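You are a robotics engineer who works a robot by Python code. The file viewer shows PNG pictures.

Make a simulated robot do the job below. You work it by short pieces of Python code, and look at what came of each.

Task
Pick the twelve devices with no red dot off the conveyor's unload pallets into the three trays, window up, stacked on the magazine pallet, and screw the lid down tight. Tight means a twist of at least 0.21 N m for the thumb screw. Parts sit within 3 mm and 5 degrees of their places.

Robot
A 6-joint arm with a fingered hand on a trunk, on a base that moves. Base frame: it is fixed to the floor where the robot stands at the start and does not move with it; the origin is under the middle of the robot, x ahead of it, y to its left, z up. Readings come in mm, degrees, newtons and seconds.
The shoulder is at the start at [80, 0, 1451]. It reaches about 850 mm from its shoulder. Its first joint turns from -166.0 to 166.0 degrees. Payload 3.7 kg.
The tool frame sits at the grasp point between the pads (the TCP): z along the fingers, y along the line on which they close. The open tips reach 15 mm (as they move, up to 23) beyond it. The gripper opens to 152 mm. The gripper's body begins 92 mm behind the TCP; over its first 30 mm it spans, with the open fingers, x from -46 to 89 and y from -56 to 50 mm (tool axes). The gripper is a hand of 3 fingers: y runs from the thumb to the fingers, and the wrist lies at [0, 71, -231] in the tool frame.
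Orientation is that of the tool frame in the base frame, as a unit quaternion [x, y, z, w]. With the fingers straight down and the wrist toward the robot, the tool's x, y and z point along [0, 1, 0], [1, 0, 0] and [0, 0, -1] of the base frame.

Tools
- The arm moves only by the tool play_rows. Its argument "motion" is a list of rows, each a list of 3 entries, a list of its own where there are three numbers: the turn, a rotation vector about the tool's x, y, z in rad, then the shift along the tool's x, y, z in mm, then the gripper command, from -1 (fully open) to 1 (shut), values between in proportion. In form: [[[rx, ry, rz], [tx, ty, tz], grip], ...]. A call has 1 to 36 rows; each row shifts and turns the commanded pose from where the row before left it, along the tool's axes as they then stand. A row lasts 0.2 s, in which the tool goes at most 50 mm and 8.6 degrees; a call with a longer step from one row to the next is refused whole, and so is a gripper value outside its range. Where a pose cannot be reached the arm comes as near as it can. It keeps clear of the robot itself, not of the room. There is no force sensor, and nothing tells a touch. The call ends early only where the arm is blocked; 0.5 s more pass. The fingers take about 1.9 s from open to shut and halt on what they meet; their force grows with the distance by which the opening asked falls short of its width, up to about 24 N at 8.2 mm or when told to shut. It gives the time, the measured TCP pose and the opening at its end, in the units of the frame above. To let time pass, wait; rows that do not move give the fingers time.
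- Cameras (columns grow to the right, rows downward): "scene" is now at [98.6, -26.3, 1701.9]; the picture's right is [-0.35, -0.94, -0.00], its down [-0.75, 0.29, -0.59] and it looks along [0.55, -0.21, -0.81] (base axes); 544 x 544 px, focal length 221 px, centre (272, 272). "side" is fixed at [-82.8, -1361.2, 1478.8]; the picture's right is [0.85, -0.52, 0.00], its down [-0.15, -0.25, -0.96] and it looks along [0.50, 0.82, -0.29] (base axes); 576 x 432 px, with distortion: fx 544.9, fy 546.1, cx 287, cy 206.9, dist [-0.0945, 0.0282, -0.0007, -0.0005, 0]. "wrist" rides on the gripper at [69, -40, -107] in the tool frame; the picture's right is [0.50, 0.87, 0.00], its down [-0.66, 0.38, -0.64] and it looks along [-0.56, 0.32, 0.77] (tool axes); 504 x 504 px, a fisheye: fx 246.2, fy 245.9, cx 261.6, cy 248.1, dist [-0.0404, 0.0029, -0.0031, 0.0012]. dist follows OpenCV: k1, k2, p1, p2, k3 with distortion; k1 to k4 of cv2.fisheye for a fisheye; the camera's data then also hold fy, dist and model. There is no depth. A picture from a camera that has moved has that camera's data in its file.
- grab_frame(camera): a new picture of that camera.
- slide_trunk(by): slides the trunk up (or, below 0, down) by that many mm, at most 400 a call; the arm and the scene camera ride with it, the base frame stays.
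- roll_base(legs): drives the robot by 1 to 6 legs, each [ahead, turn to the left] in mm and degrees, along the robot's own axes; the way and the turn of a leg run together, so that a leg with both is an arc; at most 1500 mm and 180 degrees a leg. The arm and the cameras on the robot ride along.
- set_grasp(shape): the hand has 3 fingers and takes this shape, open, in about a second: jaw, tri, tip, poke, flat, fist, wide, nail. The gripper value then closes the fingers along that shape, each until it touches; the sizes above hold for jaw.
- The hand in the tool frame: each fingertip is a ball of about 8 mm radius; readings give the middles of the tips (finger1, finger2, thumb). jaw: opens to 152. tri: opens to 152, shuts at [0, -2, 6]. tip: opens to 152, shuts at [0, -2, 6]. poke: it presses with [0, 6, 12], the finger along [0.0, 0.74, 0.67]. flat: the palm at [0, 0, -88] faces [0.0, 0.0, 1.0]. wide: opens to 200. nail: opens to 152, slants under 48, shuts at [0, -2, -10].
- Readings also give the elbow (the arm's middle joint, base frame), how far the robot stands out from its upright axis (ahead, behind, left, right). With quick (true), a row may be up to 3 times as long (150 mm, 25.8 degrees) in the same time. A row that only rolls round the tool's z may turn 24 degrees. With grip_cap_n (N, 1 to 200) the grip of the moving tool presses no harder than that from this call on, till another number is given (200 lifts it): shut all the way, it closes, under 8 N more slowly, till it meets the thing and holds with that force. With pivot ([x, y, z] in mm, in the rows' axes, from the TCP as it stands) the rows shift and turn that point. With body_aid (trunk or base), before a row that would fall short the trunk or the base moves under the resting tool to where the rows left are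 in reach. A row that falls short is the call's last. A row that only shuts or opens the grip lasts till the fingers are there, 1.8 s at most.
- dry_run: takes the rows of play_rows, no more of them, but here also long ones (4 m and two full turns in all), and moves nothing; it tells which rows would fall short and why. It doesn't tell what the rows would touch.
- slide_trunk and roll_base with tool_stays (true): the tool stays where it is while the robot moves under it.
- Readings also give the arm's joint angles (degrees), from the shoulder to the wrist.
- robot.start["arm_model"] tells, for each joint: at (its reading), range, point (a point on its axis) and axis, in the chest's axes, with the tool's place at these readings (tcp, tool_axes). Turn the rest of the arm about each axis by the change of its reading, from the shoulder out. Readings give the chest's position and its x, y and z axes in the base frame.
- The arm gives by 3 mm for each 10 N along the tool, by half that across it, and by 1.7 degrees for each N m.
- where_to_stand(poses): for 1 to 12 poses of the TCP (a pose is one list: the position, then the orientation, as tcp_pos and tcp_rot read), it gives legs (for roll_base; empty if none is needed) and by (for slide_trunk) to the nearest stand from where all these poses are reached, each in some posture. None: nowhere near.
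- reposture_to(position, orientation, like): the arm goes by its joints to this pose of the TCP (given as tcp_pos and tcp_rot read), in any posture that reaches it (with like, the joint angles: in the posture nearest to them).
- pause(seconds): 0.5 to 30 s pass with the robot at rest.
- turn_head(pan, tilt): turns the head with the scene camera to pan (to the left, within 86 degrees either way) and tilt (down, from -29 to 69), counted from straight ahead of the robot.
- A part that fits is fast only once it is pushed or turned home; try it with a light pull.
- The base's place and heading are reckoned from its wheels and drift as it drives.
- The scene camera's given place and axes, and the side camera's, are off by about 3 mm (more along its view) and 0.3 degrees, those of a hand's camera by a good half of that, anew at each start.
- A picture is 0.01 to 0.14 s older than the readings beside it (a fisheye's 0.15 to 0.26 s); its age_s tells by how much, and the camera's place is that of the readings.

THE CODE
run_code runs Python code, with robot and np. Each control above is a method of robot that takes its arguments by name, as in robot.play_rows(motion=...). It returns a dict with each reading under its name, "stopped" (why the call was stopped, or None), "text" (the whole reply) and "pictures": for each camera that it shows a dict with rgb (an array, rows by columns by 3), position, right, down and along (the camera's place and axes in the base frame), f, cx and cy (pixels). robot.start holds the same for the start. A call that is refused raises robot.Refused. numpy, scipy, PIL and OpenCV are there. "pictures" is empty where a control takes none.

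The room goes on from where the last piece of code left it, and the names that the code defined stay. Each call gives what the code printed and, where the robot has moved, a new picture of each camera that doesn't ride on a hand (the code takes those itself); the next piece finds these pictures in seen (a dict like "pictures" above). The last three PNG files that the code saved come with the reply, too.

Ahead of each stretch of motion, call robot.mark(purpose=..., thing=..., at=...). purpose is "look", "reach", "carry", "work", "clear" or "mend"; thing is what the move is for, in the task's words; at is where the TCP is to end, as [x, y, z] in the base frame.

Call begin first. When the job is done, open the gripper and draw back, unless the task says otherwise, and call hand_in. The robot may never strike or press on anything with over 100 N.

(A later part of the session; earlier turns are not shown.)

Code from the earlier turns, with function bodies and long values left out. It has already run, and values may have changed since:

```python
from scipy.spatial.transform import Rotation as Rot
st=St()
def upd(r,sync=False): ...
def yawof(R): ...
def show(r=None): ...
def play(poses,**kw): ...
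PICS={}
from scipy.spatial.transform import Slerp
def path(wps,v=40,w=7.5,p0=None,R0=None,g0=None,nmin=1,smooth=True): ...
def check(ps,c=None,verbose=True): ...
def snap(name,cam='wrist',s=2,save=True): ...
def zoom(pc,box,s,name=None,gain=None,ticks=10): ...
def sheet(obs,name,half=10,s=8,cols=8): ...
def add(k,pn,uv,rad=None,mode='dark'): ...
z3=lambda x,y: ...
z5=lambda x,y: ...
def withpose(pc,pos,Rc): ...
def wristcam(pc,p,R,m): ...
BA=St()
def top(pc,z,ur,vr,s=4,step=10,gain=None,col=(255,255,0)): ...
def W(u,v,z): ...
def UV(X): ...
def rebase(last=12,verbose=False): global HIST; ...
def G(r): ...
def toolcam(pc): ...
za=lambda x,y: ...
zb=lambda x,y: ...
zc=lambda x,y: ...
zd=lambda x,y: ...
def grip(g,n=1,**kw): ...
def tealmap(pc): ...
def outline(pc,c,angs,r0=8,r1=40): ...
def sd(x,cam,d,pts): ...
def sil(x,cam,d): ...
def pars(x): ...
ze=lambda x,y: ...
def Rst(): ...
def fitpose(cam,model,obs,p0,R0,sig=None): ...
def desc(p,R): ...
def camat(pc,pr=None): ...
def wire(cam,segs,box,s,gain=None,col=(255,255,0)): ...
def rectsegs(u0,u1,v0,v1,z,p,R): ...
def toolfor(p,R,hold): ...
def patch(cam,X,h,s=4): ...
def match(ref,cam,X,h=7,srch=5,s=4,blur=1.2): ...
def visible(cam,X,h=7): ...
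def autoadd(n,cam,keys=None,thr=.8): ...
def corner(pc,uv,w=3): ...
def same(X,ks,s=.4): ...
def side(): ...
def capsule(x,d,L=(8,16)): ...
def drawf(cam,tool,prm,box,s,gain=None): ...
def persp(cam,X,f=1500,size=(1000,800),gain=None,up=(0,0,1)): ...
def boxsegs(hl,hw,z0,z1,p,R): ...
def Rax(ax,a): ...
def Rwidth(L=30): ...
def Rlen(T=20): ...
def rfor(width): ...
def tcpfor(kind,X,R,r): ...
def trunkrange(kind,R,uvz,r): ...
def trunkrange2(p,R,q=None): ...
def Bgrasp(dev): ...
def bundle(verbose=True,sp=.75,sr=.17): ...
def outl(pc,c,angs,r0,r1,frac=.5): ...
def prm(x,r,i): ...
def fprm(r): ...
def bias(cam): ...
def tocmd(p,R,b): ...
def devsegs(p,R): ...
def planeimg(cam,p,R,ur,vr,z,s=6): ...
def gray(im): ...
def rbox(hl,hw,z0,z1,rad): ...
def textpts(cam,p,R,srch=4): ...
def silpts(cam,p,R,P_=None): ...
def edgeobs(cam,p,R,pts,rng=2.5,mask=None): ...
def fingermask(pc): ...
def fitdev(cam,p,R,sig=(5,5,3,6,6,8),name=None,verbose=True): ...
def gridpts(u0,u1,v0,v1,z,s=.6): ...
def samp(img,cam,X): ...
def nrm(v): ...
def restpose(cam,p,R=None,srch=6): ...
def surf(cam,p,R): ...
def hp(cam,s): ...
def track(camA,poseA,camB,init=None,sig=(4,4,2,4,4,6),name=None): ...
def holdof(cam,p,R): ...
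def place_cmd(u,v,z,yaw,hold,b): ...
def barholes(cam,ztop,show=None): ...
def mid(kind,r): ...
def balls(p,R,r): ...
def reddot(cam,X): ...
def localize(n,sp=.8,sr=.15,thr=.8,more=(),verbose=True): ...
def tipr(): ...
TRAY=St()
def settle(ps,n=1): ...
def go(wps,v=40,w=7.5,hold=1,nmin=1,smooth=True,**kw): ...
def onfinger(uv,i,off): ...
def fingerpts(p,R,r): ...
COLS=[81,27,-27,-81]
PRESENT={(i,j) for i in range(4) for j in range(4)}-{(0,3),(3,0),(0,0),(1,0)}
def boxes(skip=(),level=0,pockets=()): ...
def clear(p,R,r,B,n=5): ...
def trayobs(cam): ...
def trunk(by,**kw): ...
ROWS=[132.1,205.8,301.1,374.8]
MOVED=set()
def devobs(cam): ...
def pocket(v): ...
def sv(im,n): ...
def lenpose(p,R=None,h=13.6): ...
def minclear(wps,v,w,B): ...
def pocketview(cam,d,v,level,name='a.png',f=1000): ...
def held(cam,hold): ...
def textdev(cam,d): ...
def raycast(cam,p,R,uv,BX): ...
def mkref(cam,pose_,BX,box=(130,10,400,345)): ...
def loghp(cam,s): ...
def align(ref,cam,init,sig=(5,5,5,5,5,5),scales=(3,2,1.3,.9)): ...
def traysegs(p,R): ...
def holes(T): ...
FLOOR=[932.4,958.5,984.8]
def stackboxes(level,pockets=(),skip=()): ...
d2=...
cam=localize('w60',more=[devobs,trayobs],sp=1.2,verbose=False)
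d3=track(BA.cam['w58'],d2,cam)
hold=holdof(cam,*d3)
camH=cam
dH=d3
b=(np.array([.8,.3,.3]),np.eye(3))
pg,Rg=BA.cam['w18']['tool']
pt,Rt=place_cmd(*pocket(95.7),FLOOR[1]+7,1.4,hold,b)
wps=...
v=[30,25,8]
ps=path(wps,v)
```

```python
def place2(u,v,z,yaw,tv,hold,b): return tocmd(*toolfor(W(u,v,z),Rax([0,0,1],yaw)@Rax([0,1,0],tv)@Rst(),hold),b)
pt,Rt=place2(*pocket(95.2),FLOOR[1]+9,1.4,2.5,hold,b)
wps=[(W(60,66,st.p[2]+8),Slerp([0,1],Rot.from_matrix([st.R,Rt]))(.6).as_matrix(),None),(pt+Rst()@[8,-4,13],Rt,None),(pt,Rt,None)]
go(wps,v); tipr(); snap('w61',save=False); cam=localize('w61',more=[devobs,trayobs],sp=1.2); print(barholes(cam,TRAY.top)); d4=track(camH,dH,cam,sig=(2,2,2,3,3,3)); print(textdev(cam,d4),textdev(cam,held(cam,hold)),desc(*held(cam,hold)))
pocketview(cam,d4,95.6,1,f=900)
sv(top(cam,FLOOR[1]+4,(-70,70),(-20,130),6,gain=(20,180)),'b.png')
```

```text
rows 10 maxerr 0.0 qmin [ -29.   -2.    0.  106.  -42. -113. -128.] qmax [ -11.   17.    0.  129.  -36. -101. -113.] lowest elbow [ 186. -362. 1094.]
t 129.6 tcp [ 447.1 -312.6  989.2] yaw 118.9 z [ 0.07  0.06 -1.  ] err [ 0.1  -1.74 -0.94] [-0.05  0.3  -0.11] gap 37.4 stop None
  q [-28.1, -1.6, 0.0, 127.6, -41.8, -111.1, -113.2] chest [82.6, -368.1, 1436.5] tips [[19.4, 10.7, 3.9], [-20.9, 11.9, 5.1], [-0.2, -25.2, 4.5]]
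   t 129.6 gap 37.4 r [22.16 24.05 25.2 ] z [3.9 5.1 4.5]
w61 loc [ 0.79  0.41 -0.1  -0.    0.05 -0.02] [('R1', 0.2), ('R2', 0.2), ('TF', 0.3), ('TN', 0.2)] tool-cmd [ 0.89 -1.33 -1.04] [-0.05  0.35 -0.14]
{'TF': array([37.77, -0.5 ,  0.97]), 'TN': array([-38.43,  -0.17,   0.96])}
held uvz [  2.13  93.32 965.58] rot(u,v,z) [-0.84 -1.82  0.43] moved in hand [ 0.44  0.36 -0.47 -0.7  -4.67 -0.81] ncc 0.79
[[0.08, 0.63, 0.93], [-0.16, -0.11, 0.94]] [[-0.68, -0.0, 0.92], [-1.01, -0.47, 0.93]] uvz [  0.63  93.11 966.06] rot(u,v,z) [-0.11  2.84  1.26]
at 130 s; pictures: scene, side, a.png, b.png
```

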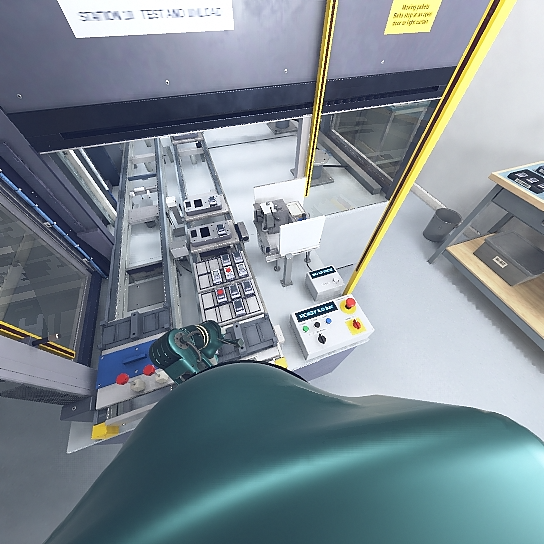

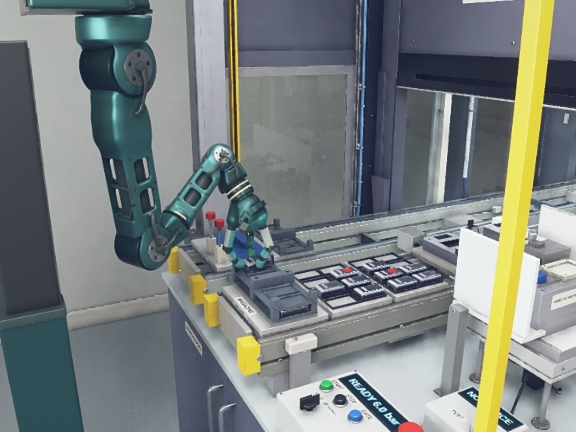

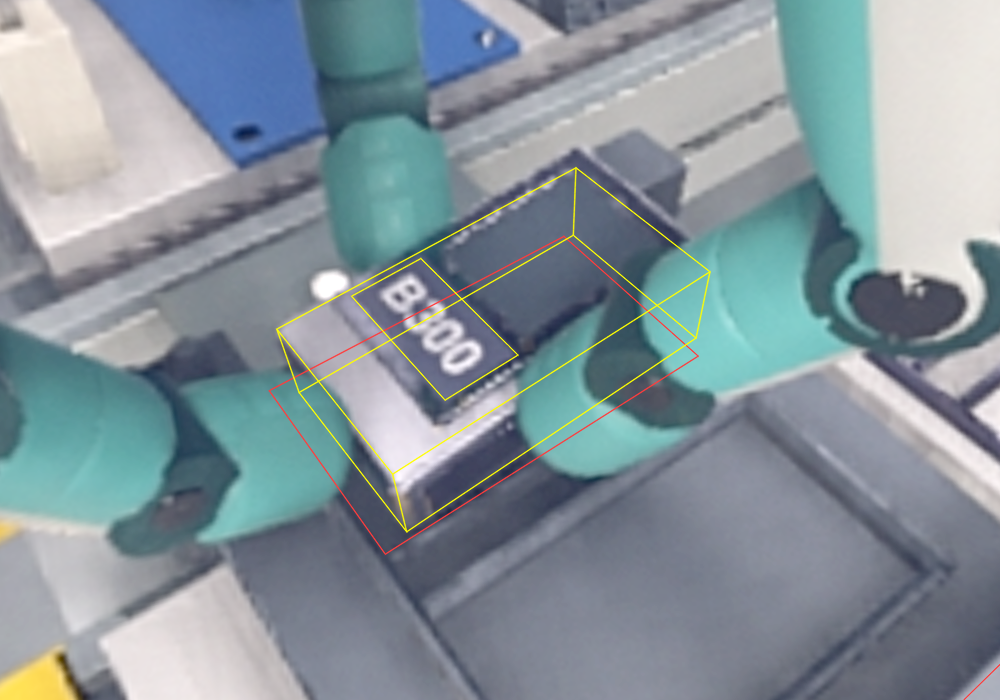

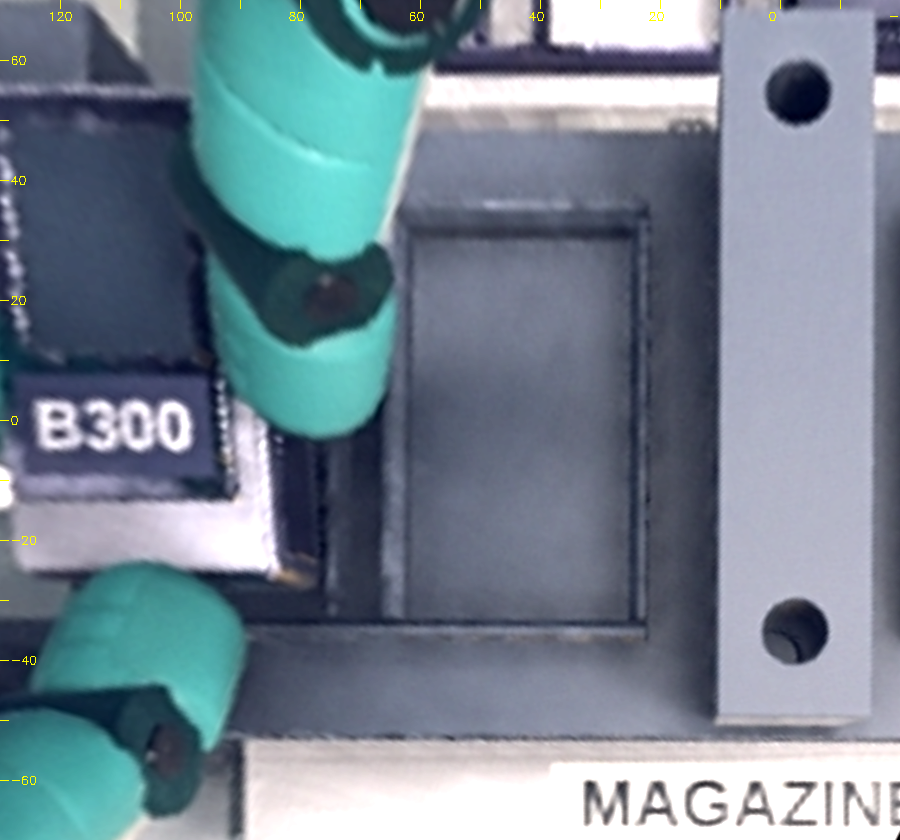

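```python
hold=holdof(cam,*d4); camH=cam; dH=d4
pt=st.p+Rst()@[-1.7,2.2,-7.2]; Rt=Rax([0,0,1],.4)@st.R
play([(pt+[0,0,d],Rt,st.g) for d in (6.5,4.3,2,.5,0,0)]); show(); tipr(); snap('w62',save=False); cam=localize('w62',more=[devobs,trayobs],sp=1.2); d5=track(camH,dH,cam,sig=(2,2,2,3,3,3)); print(textdev(cam,d5))
pocketview(cam,d5,95.4,1,f=900)
```

```text
t 131.3 tcp [ 446.1 -310.4  986.3] yaw 119.4 z [ 0.07  0.06 -0.99] err [ 0.6  -1.88  3.36] [ 0.21  0.12 -0.04] gap 37.7 stop None
  q [-28.7, -2.1, 0.0, 127.0, -41.5, -110.2, -112.2] chest [82.2, -367.7, 1437.0] tips [[17.3, 10.5, 4.4], [-20.9, 11.9, 5.1], [0.2, -23.9, 4.9]]
   t 131.3 gap 37.7 r [20.24 24.05 23.9 ] z [4.4 5.1 4.9]
w62 loc [ 0.51  0.91 -1.33  0.03  0.1   0.01] [('R1', 0.3), ('R2', 0.2), ('TF', 0.4), ('TN', 0.2)] tool-cmd [ 1.11 -0.98  2.03] [ 0.24  0.23 -0.03]
held uvz [  0.39  96.45 957.15] rot(u,v,z) [-6.85  4.05  0.93] moved in hand [ 1.09  1.73 -4.45 -6.37  5.92 -0.14] ncc 0.74
[[0.25, 0.52, 0.91], [0.03, -0.09, 0.9]]
at 131 s; pictures: scene, side, a.png
```

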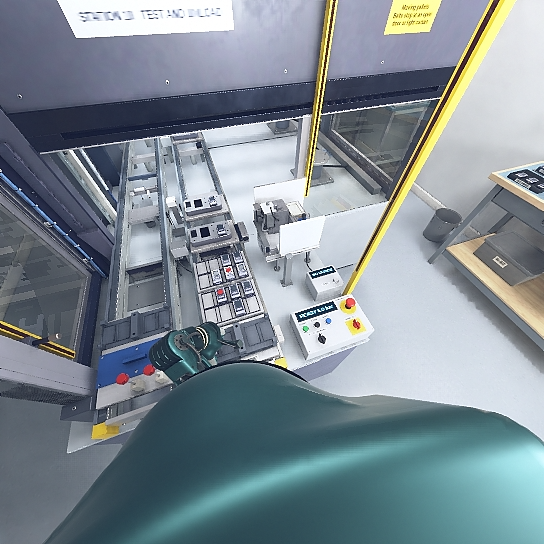

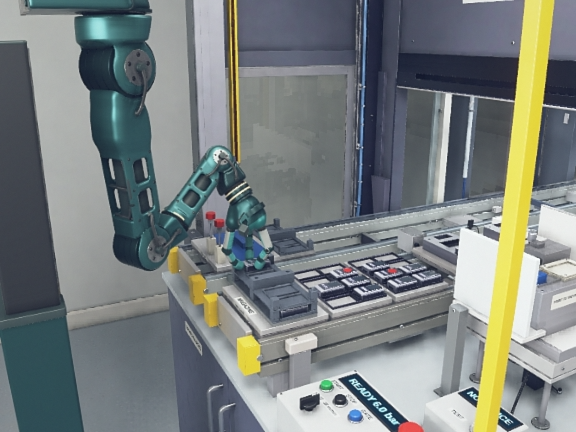

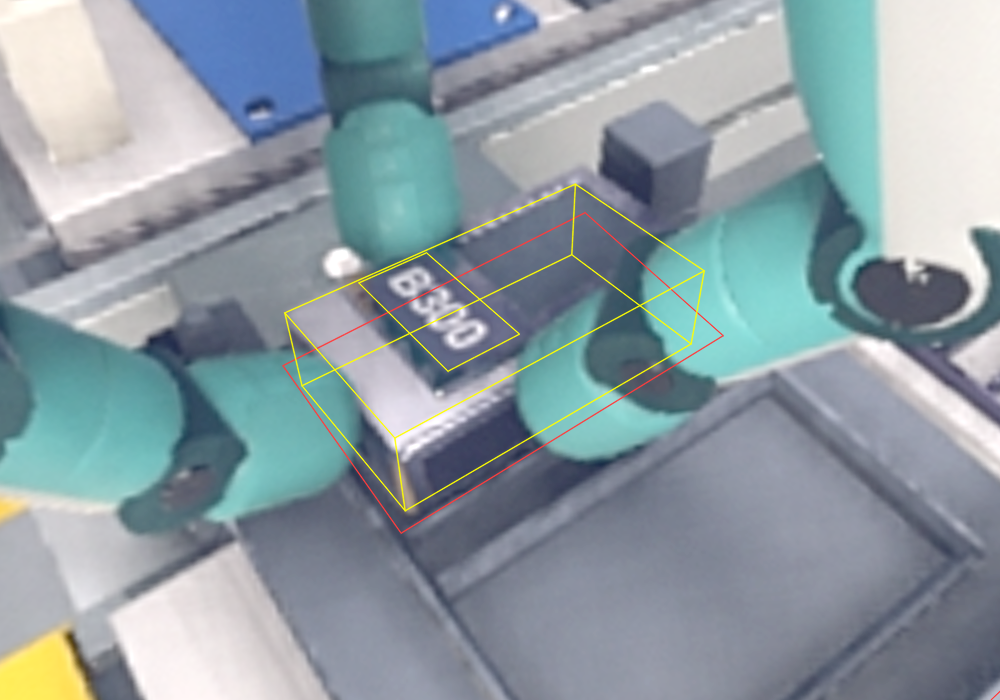

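```python
dr=restpose(cam,W(0,95,FLOOR[1]))
V=persp(cam,dr[0]+[0,0,10],1500,(1100,700),(10,210))
sv(np.vstack([V['rgb'],wire(V,devsegs(*dr),(0,0,1100,700),1)]),'a.png'); print(UV(balls(*cam['tool'],24)))
```

```text
rest uvz [  1.66  98.97 958.5 ] rot(u,v,z) [0.  0.  3.2] ncc 0.89 seen 0.94
[[-42.53  93.35 974.79]
 [ -4.7  119.29 979.07]
 [ -0.99  73.46 976.05]]
at 131 s; pictures: a.png
```

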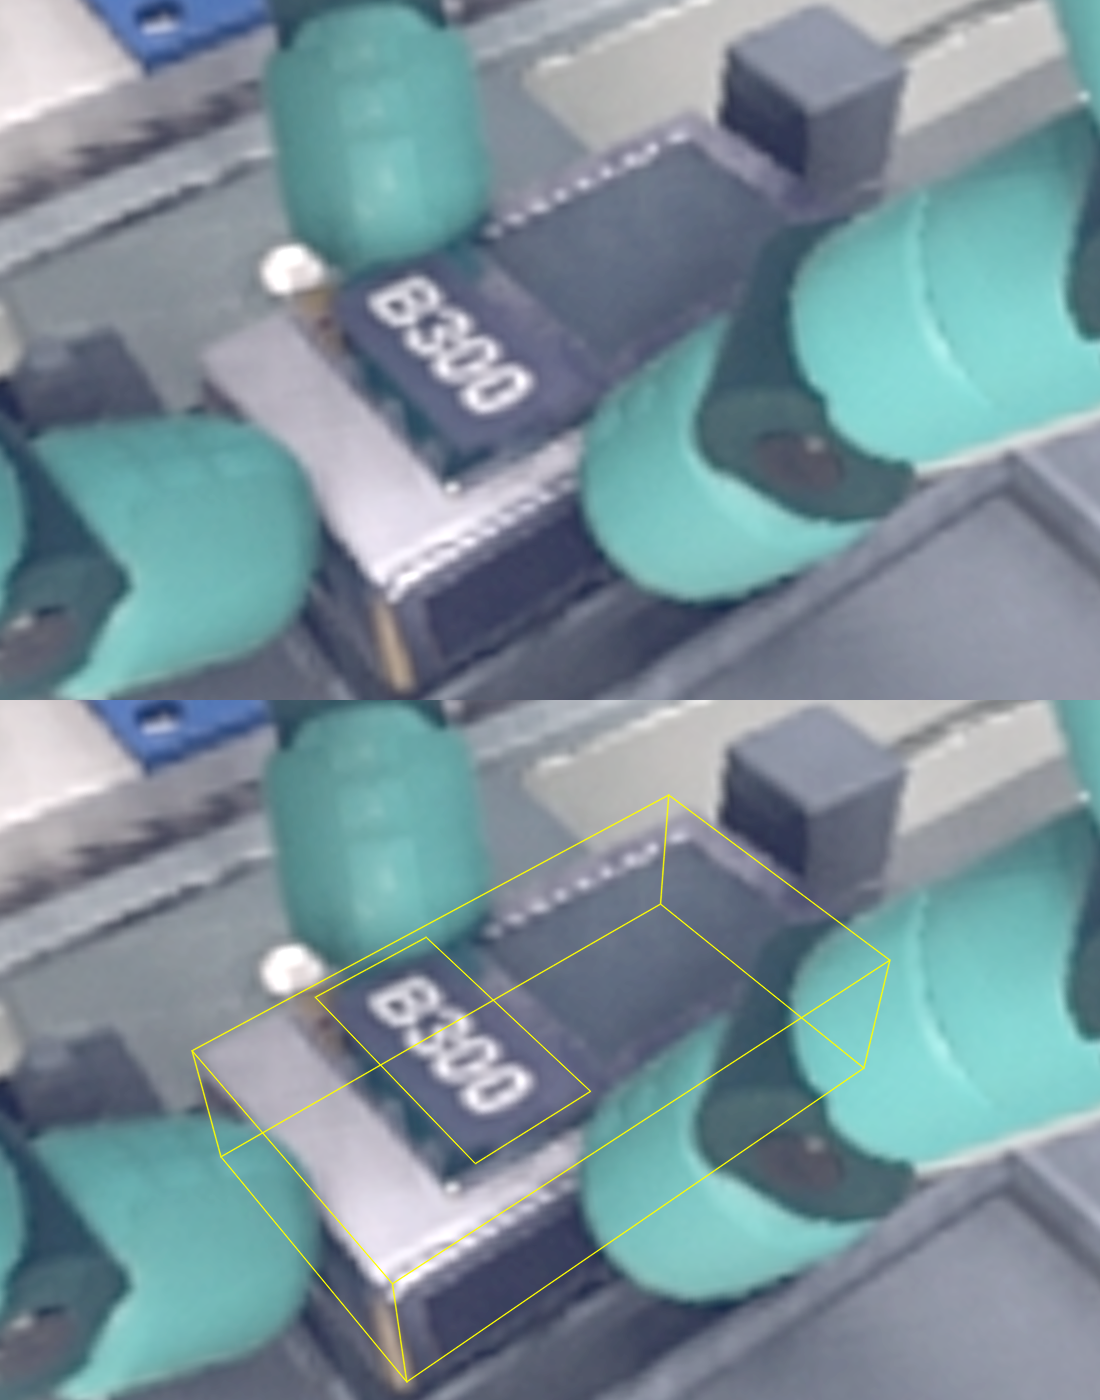

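```python
robot.mark(purpose='clear',thing='device with no red dot',at=(st.p+[0,0,25]).tolist())
p=st.p+[0,0,2.0]; play([(p,st.R,G(32))]*3); show(); tipr()
snap('w63',save=False); cam=localize('w63',more=[devobs,trayobs],sp=1.2); print(barholes(cam,TRAY.top)); dr=restpose(cam,W(0,95,FLOOR[1]))
V=persp(cam,dr[0]+[0,0,10],1500,(1100,700),(10,210))
sv(np.vstack([V['rgb'],wire(V,devsegs(*dr),(0,0,1100,700),1)]),'a.png'); print(UV(balls(*cam['tool'],31)))
```

```text
t 132.4 tcp [ 447.  -308.9  983.2] yaw 119.4 z [ 0.07  0.06 -1.  ] err [ 1.5  -0.38 -1.74] [-0.04  0.18 -0.04] gap 47.5 stop None
  q [-28.9, -2.1, 0.0, 126.7, -41.6, -110.3, -112.1] chest [81.8, -368.4, 1437.9] tips [[22.0, 13.1, 4.0], [-24.8, 14.8, 5.7], [0.6, -29.9, 4.8]]
   t 132.4 gap 47.5 r [25.6  28.88 29.91] z [4.  5.7 4.8]
w63 loc [-0.51 -0.46  0.21  0.01  0.16  0.08] [('R1', 0.4), ('TF', 0.3), ('TN', 0.1)] tool-cmd [ 0.99 -0.85 -1.53] [-0.03  0.34  0.04]
{'TF': array([37.6 , -0.67,  0.97]), 'TN': array([-38.43,  -0.17,   0.97])}
rest uvz [  0.99  95.75 958.5 ] rot(u,v,z) [0.   0.   0.17] ncc 0.95 seen 1.00
[[-49.63  92.87 972.6 ]
 [ -1.86 125.71 977.78]
 [  2.88  67.82 974.23]]
at 132 s; pictures: scene, side, a.png
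```

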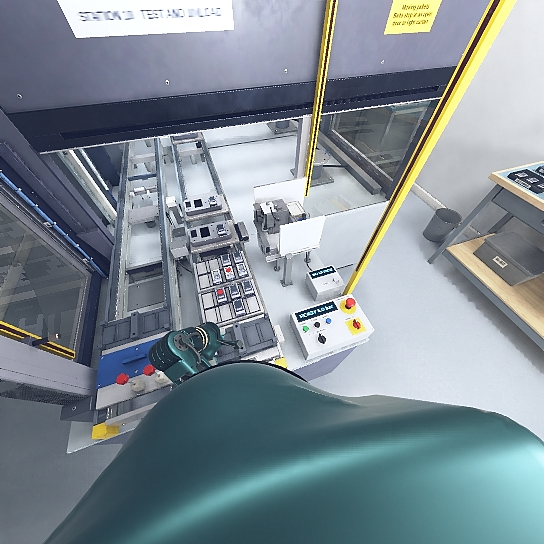

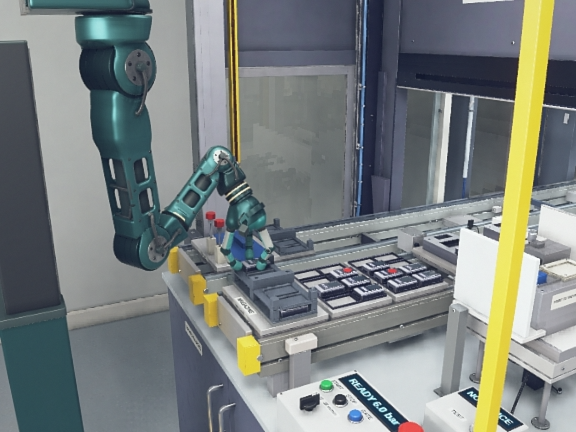

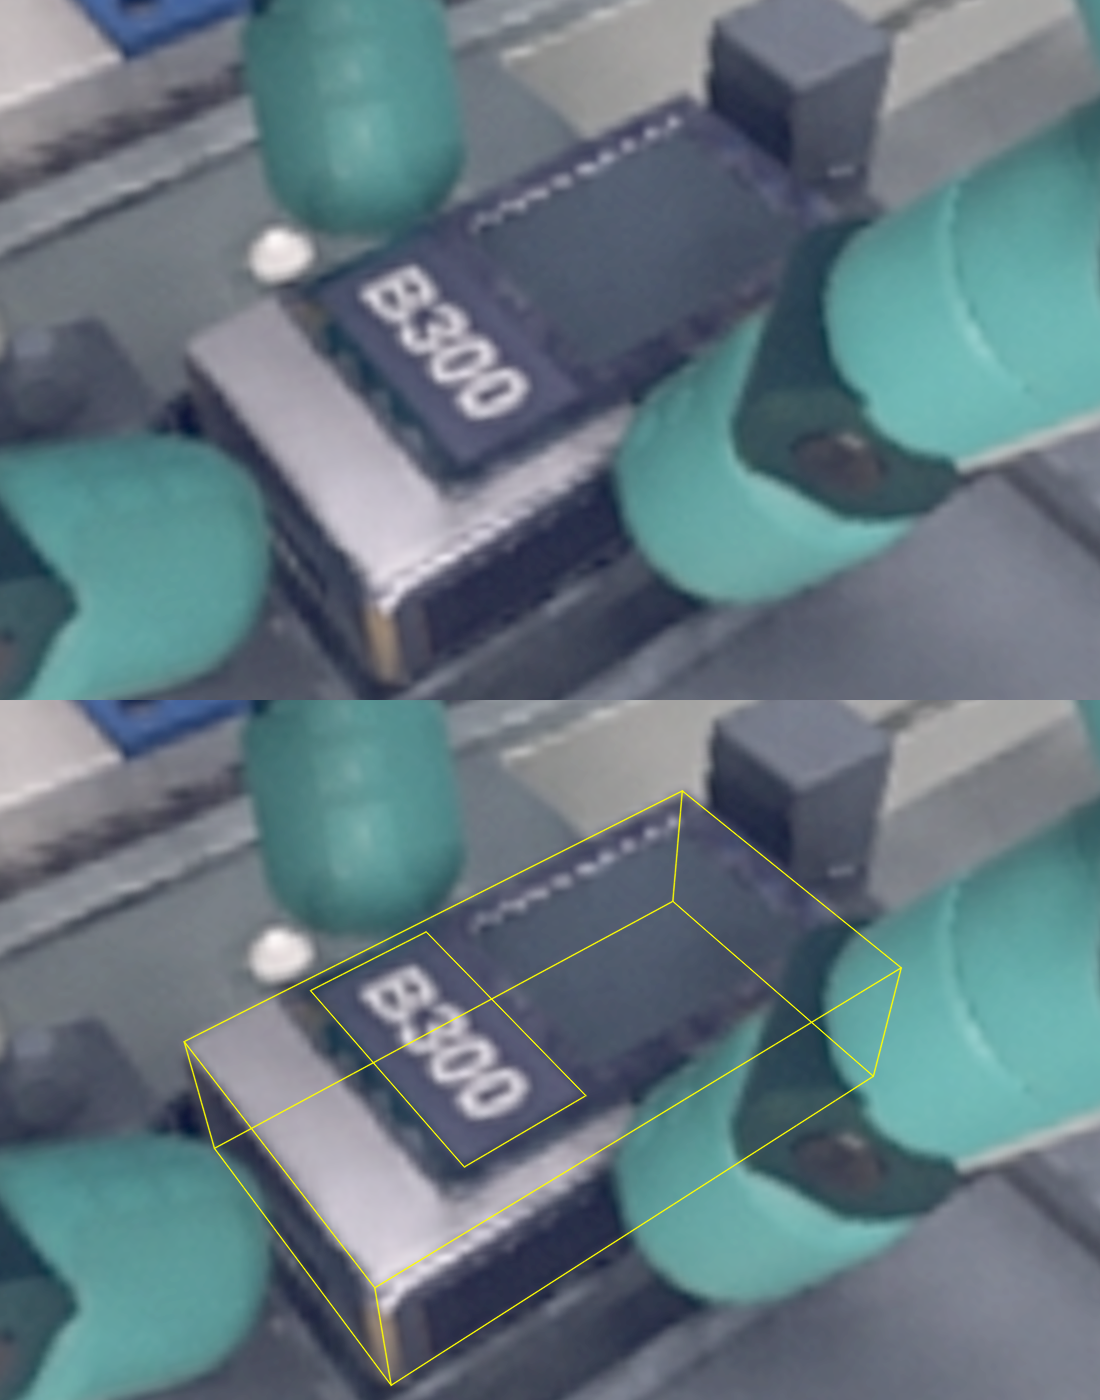

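```python
FILLED=[95.7]; LEVEL=1
pg,R=lenpose(W(ROWS[2],COLS[1],918.7),h=14.1); b=(np.array([1.7,-.6,-3.2]),np.eye(3))
p=st.p.copy(); Rm=Slerp([0,1],Rot.from_matrix([st.R,R])); hi=pg+[0,0,22]-b[0]
wps=[(p+Rst()@[0,-1.5,8],None,None),(p+Rst()@[6,-3,32],Rm(.04).as_matrix(),None),(W(140,72,1022),Rm(.55).as_matrix(),G(44)),(hi+Rst()@[-22,2,12],R,G(48.7)),(hi,R,G(48.7))]; v=[7,18,45,45,15]
ps=path(wps,v,8); print([clear(p_,R_,[46-38*g_]*3,stackboxes(1,FILLED),1)[0][:3] for p_,R_,g_ in ps])
robot.mark(purpose='reach',thing='device with no red dot',at=pg.tolist())
go(wps,v,8); tipr(); snap('w64'); cam=localize('w64',more=[devobs],sp=1.5)
d0=restpose(cam,W(ROWS[2],COLS[1],918.7)); print(UV(balls(*cam['tool'],44.5)))
```

```text
[(-2.3, 'post-11', 0), (-1.5, 'post-11', 0), (4.9, 'pin-1', 0), (12.9, 'pin-1', 0), (18.7, 'in95.7', 0), (19.5, 'in95.7', 0), (26.0, 'in95.7', 0), (51.4, 'post11', 0), (54.4, 'win11', 2), (47.0, 'win11', 2), (32.1, 'win21', 2), (21.6, 'win11', 0), (15.3, 'win21', 2), (13.5, 'win21', 2), (12.8, 'win21', 2)]
rows 16 maxerr 0.0 qmin [ -29.   -2.    0.   45.  -42. -114. -146.] qmax [   4.   46.    0.  131.    4.  -58. -112.] lowest elbow [ 182. -363. 1096.]
t 135.8 tcp [ 756.9 -387.9  975.2] yaw 147.2 z [ 0.04  0.42 -0.91] err [ 0.05 -0.54 -0.9 ] [ 0.13  0.16 -0.07] gap 81.0 stop None
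  q [4.6, 46.6, 0.0, 44.6, 4.2, -57.8, -146.5] chest [81.8, -368.5, 1437.9] tips [[42.3, 24.5, 6.2], [-41.6, 23.6, 5.9], [0.8, -48.8, 6.4]]
   t 135.8 gap 81.0 r [48.88 47.83 48.81] z [6.2 5.9 6.4]
w64 loc [ 1.48 -0.25 -1.61 -0.02  0.03  0.32] [('R2', 0.7), ('11', 0.1), ('11', 0.2), ('12', 0.2), ('12', 0.2), ('21', 0.2), ('21', 0.3), ('22', 0.2), ('22', 0.3), ('32', 0.8), ('32', 0.9)] tool-cmd [ 1.53 -0.79 -2.51] [0.12 0.18 0.25]
rest uvz [301.14  27.09 918.7 ] rot(u,v,z) [ 0.    0.   -0.43] ncc 0.95 seen 1.00
[[260.17  26.65 955.6 ]
 [300.79  90.81 985.43]
 [341.75  27.01 955.32]]
at 136 s; pictures: scene, side, w64.png
```

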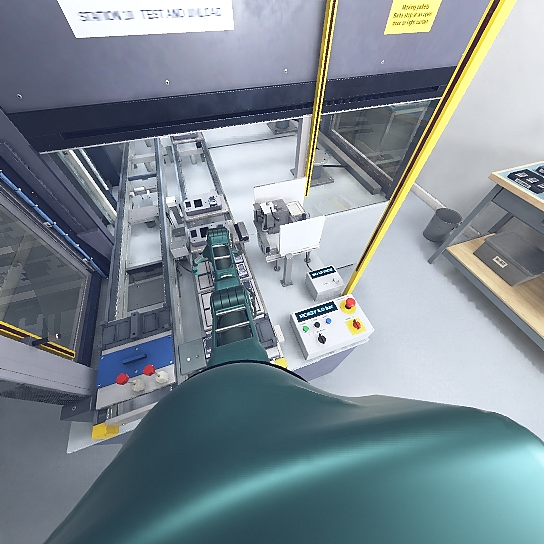

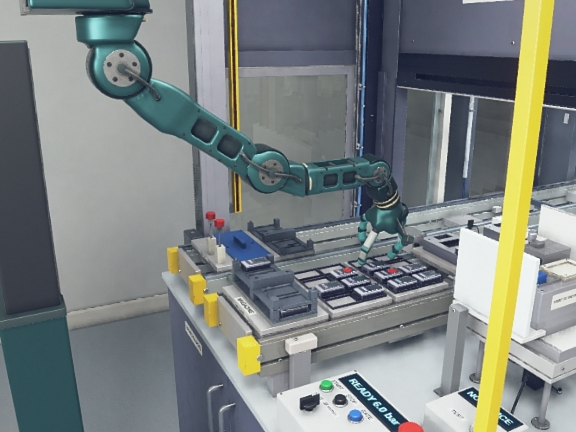

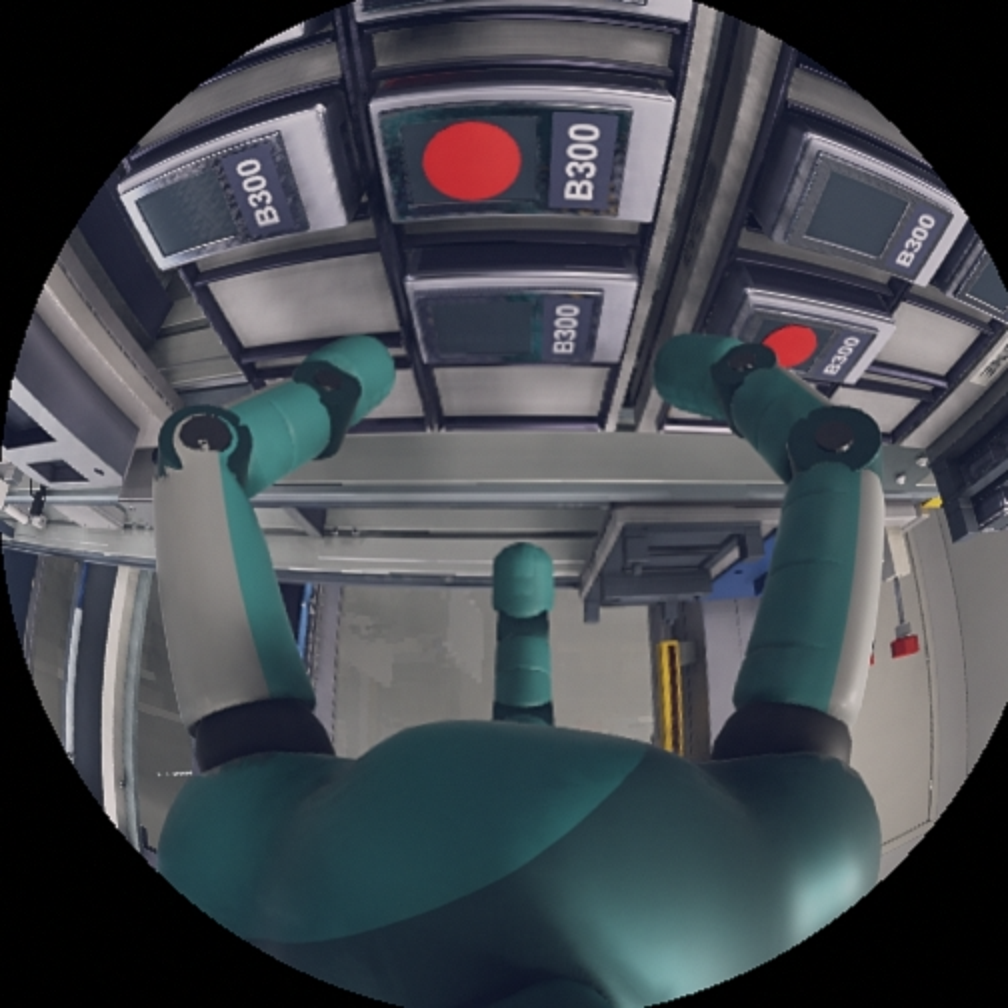

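```python
NP=[64]
def look(more=None,sp=1.5,save=False,verbose=True):
    NP[0]+=1; n='w%d'%NP[0]; snap(n,save=save); return localize(n,more=[devobs] if more is None else more,sp=sp,verbose=verbose)
def lenpick(ij,cam,d0,dest,lift=(2,6,13,21,26,26)):
    b=bias(cam); pg,R=lenpose(d0[0],h=14.1); pt,Rt=tocmd(pg,R,b); pt=pt+Rst()@[.3,.6,0]
    ps=[(pt+[0,0,d],Rt,st.g) for d in (13,7.5,3,1,0,0)]; check(ps); play(ps); show()
    cam=look(); d0=restpose(cam,d0[0]); Bc=UV(balls(*cam['tool'],44.5)); e=UV(d0[0])+[0,0,14.0]-(Bc[0]+Bc[2])/2; print('balls',Bc[[0,2]],'e',e)
    if np.abs(e).max()>2.5: return None
    p=st.p+Rst()@e; play([(p,st.R,G(33))]*3,grip_cap_n=6); tipr()
    T=np.linalg.norm(np.array(st.r['fingertips'])[:,:2],axis=1)
    MOVED.add(ij); c1=look(); d1=track(cam,d0,c1,init=d0,sig=(1.5,2,1,2,2,2))
    if not(41<T[0]<46 and 41<T[2]<46): return None
    PRESENT.discard(ij); robot.mark(purpose='carry',thing='device with no red dot',at=dest.tolist())
    p=st.p.copy(); ps=[(p+[0,0,d],st.R,st.g) for d in lift]; check(ps); play(ps); tipr(); c2=look()
    d2=track(c1,d1,c2,sig=(1.5,2,1.5,3,3,3),name='a.png'); print(textdev(c2,d2)); return c2,d2
res=lenpick((2,1),cam,d0,lenpose(W(*pocket(43.6),FLOOR[1]))[0])
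```

```text
rows 6 maxerr 0.0 qmin [   4.   46.    0.   38.    4.  -55. -146.] qmax [   4.   47.    0.   43.    4.  -52. -146.] lowest elbow [ 431. -410. 1228.]
t 137.2 tcp [ 758.3 -387.4  951.6] yaw 147.2 z [ 0.04  0.42 -0.91] err [ 0.88 -0.88 -1.81] [0.25 0.34 0.18] gap 81.0 stop None
  q [4.5, 48.1, 0.0, 36.6, 4.4, -51.2, -146.9] chest [81.8, -368.5, 1437.9] tips [[42.3, 24.5, 6.2], [-41.6, 23.6, 5.9], [0.8, -48.8, 6.4]]
w65 loc [ 1.57  0.23 -0.96 -0.06 -0.04  0.27] [('R2', 0.9), ('11', 0.2), ('12', 0.2), ('12', 0.2), ('21', 0.2), ('21', 0.2), ('22', 0.2), ('22', 0.3), ('32', 1.0), ('32', 1.0)] tool-cmd [ 2.45 -0.65 -2.77] [0.19 0.3  0.45]
rest uvz [301.16  27.12 918.7 ] rot(u,v,z) [0.   0.   0.17] ncc 0.94 seen 1.00
balls [[261.58  27.78 932.61]
 [343.16  28.07 932.43]] e [-1.21 -0.81  0.18]
   t 138.2 gap 67.8 r [43.43 34.29 43.8 ] z [6.2 5.2 5.7]
w66 loc [ 1.98  1.   -3.42  0.02 -0.2   0.58] [('R2', 0.9), ('22', 0.2), ('22', 0.1), ('32', 0.3), ('32', 0.3)] tool-cmd [ 2.64 -1.28 -3.3 ] [ 0.02 -0.11  0.7 ]
held uvz [301.58  27.72 918.49] rot(u,v,z) [ 0.44 -0.7  -0.5 ] moved in hand [ 0.26  0.51 -0.21  0.44 -0.7  -0.68] ncc 0.85
rows 6 maxerr 0.0 qmin [   4.   46.    0.   40.    4.  -59. -146.] qmax [   4.   47.    0.   48.    4.  -53. -146.] lowest elbow [ 428. -410. 1224.]
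   t 139.6 gap 67.8 r [43.43 34.18 43.8 ] z [6.2 5.6 5.7]
w67 loc [ 1.36 -0.5  -3.37  0.03 -0.24  0.4 ] [('R1', 0.3), ('R2', 0.8), ('22', 0.2), ('22', 0.3), ('32', 0.6), ('32', 0.6)] tool-cmd [ 1.52 -0.48 -6.35] [0.14 0.17 0.49]
held uvz [299.85  28.46 941.75] rot(u,v,z) [ 0.21 -0.19 -0.27] moved in hand [-0.27  0.06  0.34 -0.31  0.22  0.45] ncc 0.84
[[-0.08, 0.16, 0.94], [-0.1, 0.22, 0.94]]
at 140 s; pictures: scene, side, a.png
```

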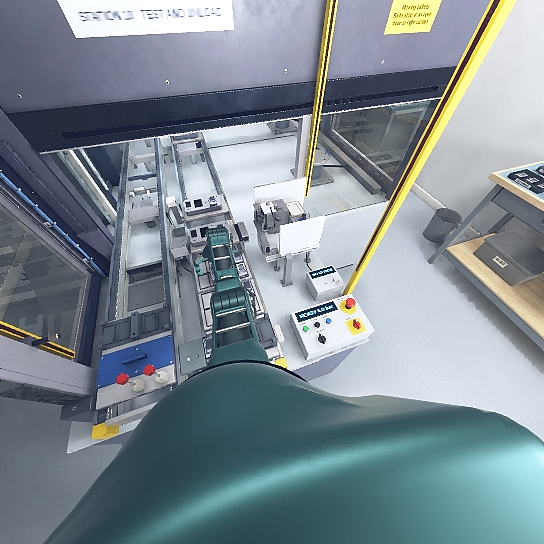

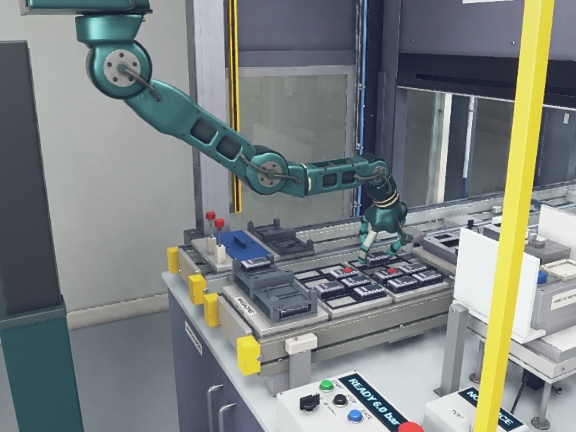

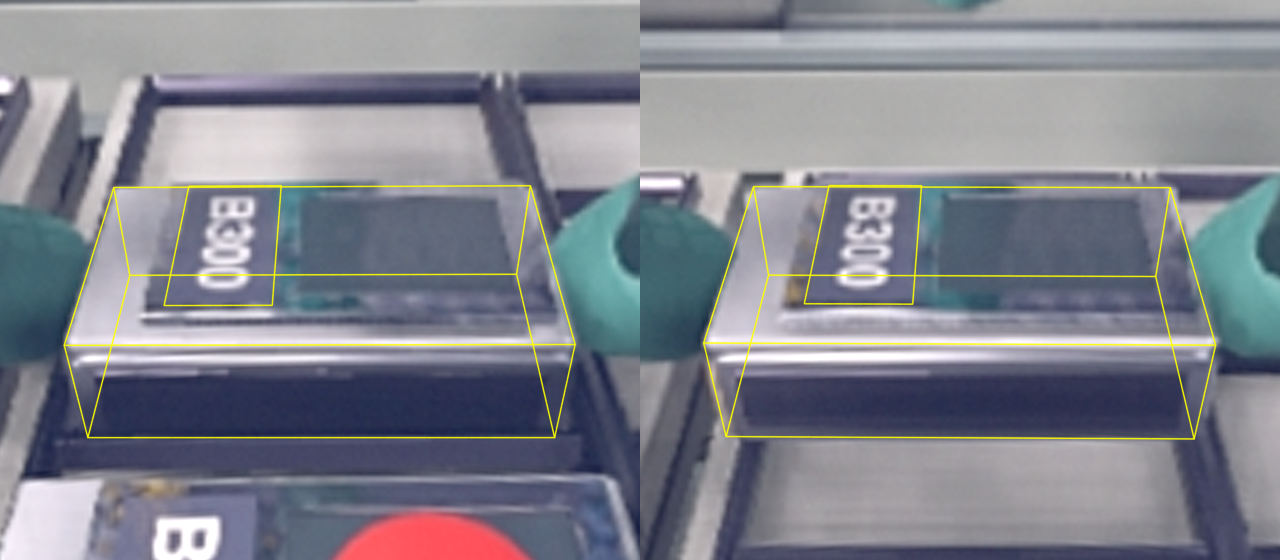

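```python
def lencarry(res,vp,level,via):
    global hold
    c2,d2=res; hold=holdof(c2,*d2); b=(np.array([1.,-1.2,-.3]),np.eye(3))
    pt,Rt=place_cmd(*pocket(vp),FLOOR[level]+8,TRAY.yaw,hold,b)
    wps=[(st.p+Rst()@[-22,0,18],None,None)]+[(pt+Rst()@np.array(x),Rt,None) for x in via]+[(pt+Rst()@[8,0,7],Rt,None),(pt,Rt,None)]; v=[20]+[42]*len(via)+[30,8]
    ps=path(wps,v); print(min(clear(p_,R_,[43.5,33,43.5],stackboxes(level,FILLED),1)[0] for p_,R_,g_ in ps),[UV(p_+R_@hold[0]).round().tolist() for p_,R_,g_ in ps])
    go(wps,v); tipr(); cam=look([trayobs,devobs],1.2); print(barholes(cam,TRAY.top)); d3=held(cam,hold); print(desc(*d3),textdev(cam,d3))
    pocketview(cam,d3,vp,level); return cam,d3
cam,d3=lencarry(res,43.8,1,[(150,-4,14),(80,0,14)])
sv(top(cam,FLOOR[1]+4,(-70,70),(-70,80),6,gain=(20,180)),'b.png')
```

```text
(11.8, 'stack', 2, 0.0) [[294.0, 29.0, 954.0], [282.0, 29.0, 964.0], [257.0, 30.0, 971.0], [216.0, 34.0, 977.0], [171.0, 39.0, 980.0], [129.0, 42.0, 981.0], [88.0, 44.0, 981.0], [53.0, 45.0, 980.0], [22.0, 45.0, 977.0], [5.0, 45.0, 973.0], [-0.0, 45.0, 969.0], [-1.0, 45.0, 967.0]]
rows 13 maxerr 0.0 qmin [   3.   -5.    0.   51.    3.  -95. -146.] qmax [   4.   44.    0.  132.    4.  -62. -143.] lowest elbow [ 164. -373. 1095.]
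t 142.2 tcp [ 459.7 -345.5  998.4] yaw 147.1 z [ 0.04  0.42 -0.91] err [ 0.09 -0.8   0.19] [ 0.22 -0.07 -0.19] gap 67.7 stop None
  q [4.4, -5.5, 0.0, 132.0, 3.3, -92.9, -143.9] chest [81.9, -368.4, 1437.9] tips [[37.9, 21.2, 6.2], [-29.6, 17.1, 5.6], [0.4, -43.8, 5.7]]
   t 142.2 gap 67.7 r [43.43 34.18 43.8 ] z [6.2 5.6 5.7]
w68 loc [ 2.04 -0.7   0.16 -0.01 -0.    0.01] [('TF', 0.0), ('TN', 0.0)] tool-cmd [ 2.13 -1.5   0.34] [ 0.21 -0.08 -0.18]
{'TF': array([37.77, -0.67,  0.96]), 'TN': array([-38.43,  -0.17,   0.97])}
uvz [  1.21  43.32 967.08] rot(u,v,z) [ 0.22 -0.06 -0.68] [[-0.03, 0.03, 0.94], [-0.06, 0.07, 0.93]]
at 142 s; pictures: scene, side, a.png, b.png
```

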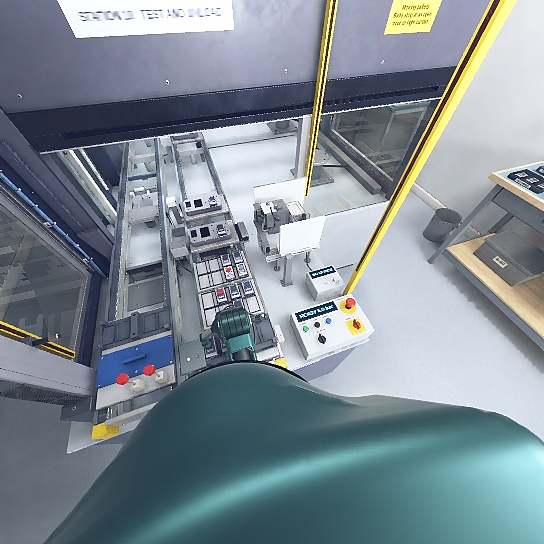

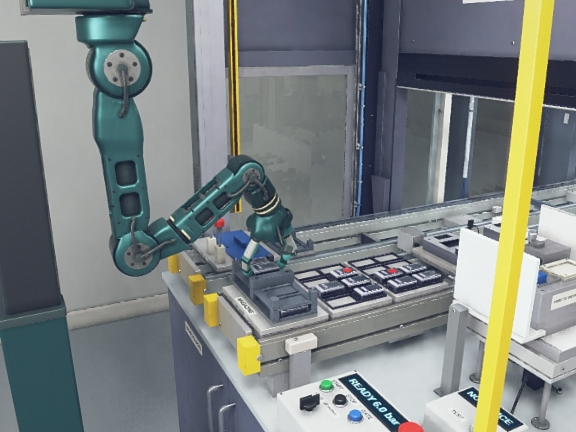

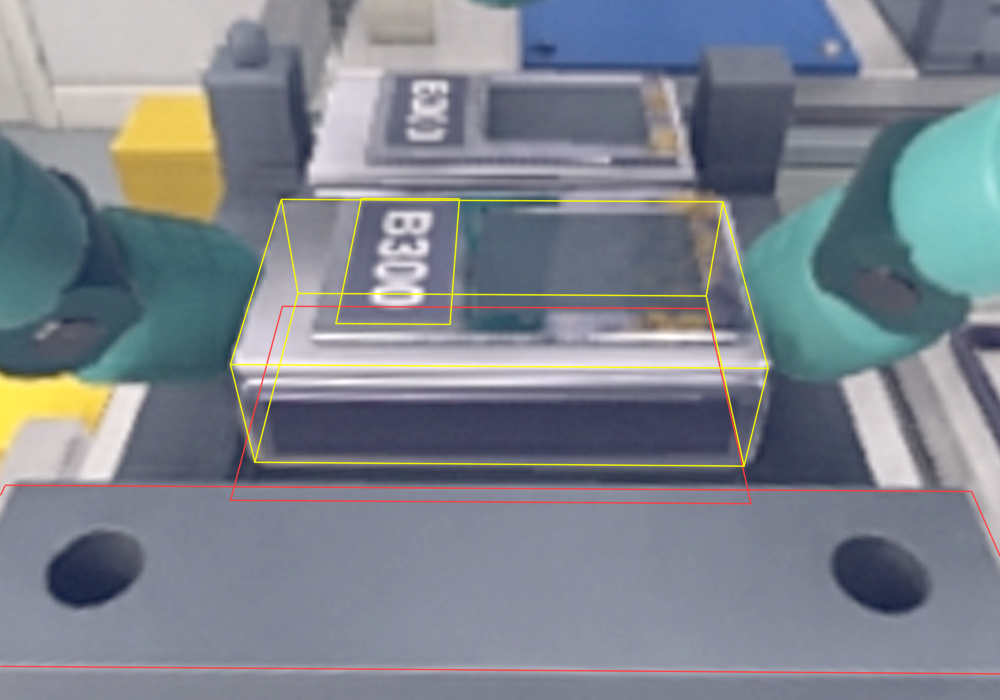

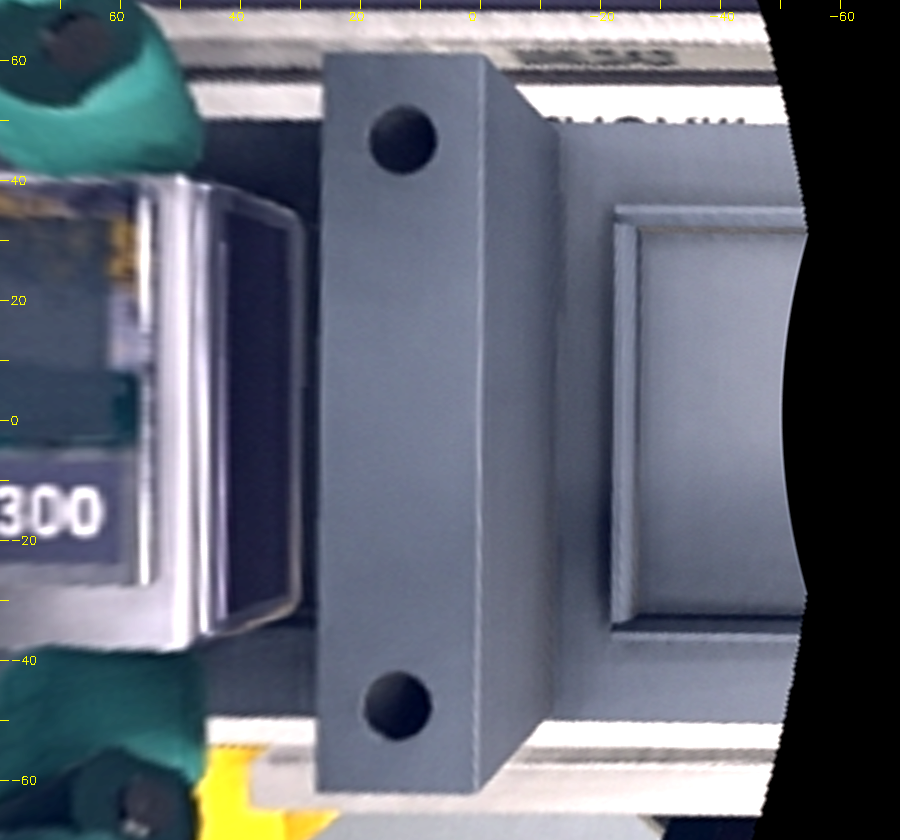

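```python
def lenplace(cam,vp,level):
    b=bias(cam); pt,Rt=place_cmd(*pocket(vp+.4),FLOOR[level]-.2,TRAY.yaw,hold,b)
    play([(pt+[0,0,d],Rt,st.g) for d in (7,4,1.5,0,0)]); show(); cam=look([trayobs,devobs],1.2); d4=held(cam,hold); td=textdev(cam,d4); print(desc(*d4),td)
    e=UV(d4[0])-np.r_[pocket(vp),FLOOR[level]]; print('e',e)
    if e[2]<2.2 and np.abs(e[:2]).max()<1.7 and td and all(abs(t[1])<1.5 for t in td):
        robot.mark(purpose='clear',thing='device with no red dot',at=(st.p+[0,0,30]).tolist())
        grip(G(48.5),2); tipr(); cam=look([trayobs,devobs],1.2); d4=restpose(cam,W(*pocket(vp),FLOOR[level])); FILLED.append(vp)
    pocketview(cam,d4,vp,level); return cam
cam=lenplace(cam,43.6,1)
```

```text
t 143.3 tcp [ 459.1 -344.7  989.7] yaw 147.0 z [ 0.04  0.41 -0.91] err [ 0.59 -0.5   0.33] [-0.16 -0.07 -0.31] gap 67.7 stop None
  q [4.0, -6.2, 0.0, 130.9, 2.7, -91.2, -143.9] chest [81.2, -366.9, 1438.7] tips [[37.9, 21.2, 6.2], [-29.6, 17.1, 5.6], [0.4, -43.8, 5.7]]
w69 loc [ 1.4  -0.98 -0.17  0.01  0.1  -0.13] [('TF', 0.2), ('TN', 0.2)] tool-cmd [ 1.99 -1.48  0.16] [-0.15  0.03 -0.44]
uvz [ -0.17  43.4  958.23] rot(u,v,z) [-0.37  0.08 -0.76] [[-0.06, 0.99, 0.93], [-0.09, 0.74, 0.94]]
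e [-0.25  0.2  -0.27]
t 144.7 tcp [ 458.7 -345.6  987.8] yaw 147.0 z [ 0.03  0.41 -0.91] err [ 0.19 -1.4  -1.57] [-0.11  0.08 -0.28] gap 81.0 stop None
  q [4.0, -6.3, 0.0, 130.8, 2.7, -91.0, -143.9] chest [82.6, -366.8, 1437.4] tips [[43.4, 24.8, 4.8], [-41.8, 24.0, 6.0], [0.0, -48.7, 5.8]]
   t 144.7 gap 81.0 r [49.99 48.2  48.7 ] z [4.8 6.  5.8]
w70 loc [ 1.65 -0.01 -0.15  0.01  0.1  -0.12] [('TF', 0.2), ('TN', 0.2)] tool-cmd [ 1.84 -1.42 -1.72] [-0.1   0.19 -0.4 ]
rest uvz [ -0.17  43.88 958.5 ] rot(u,v,z) [ 0.    0.   -1.07] ncc 0.92 seen 1.00
at 145 s; pictures: scene, side, a.png
```

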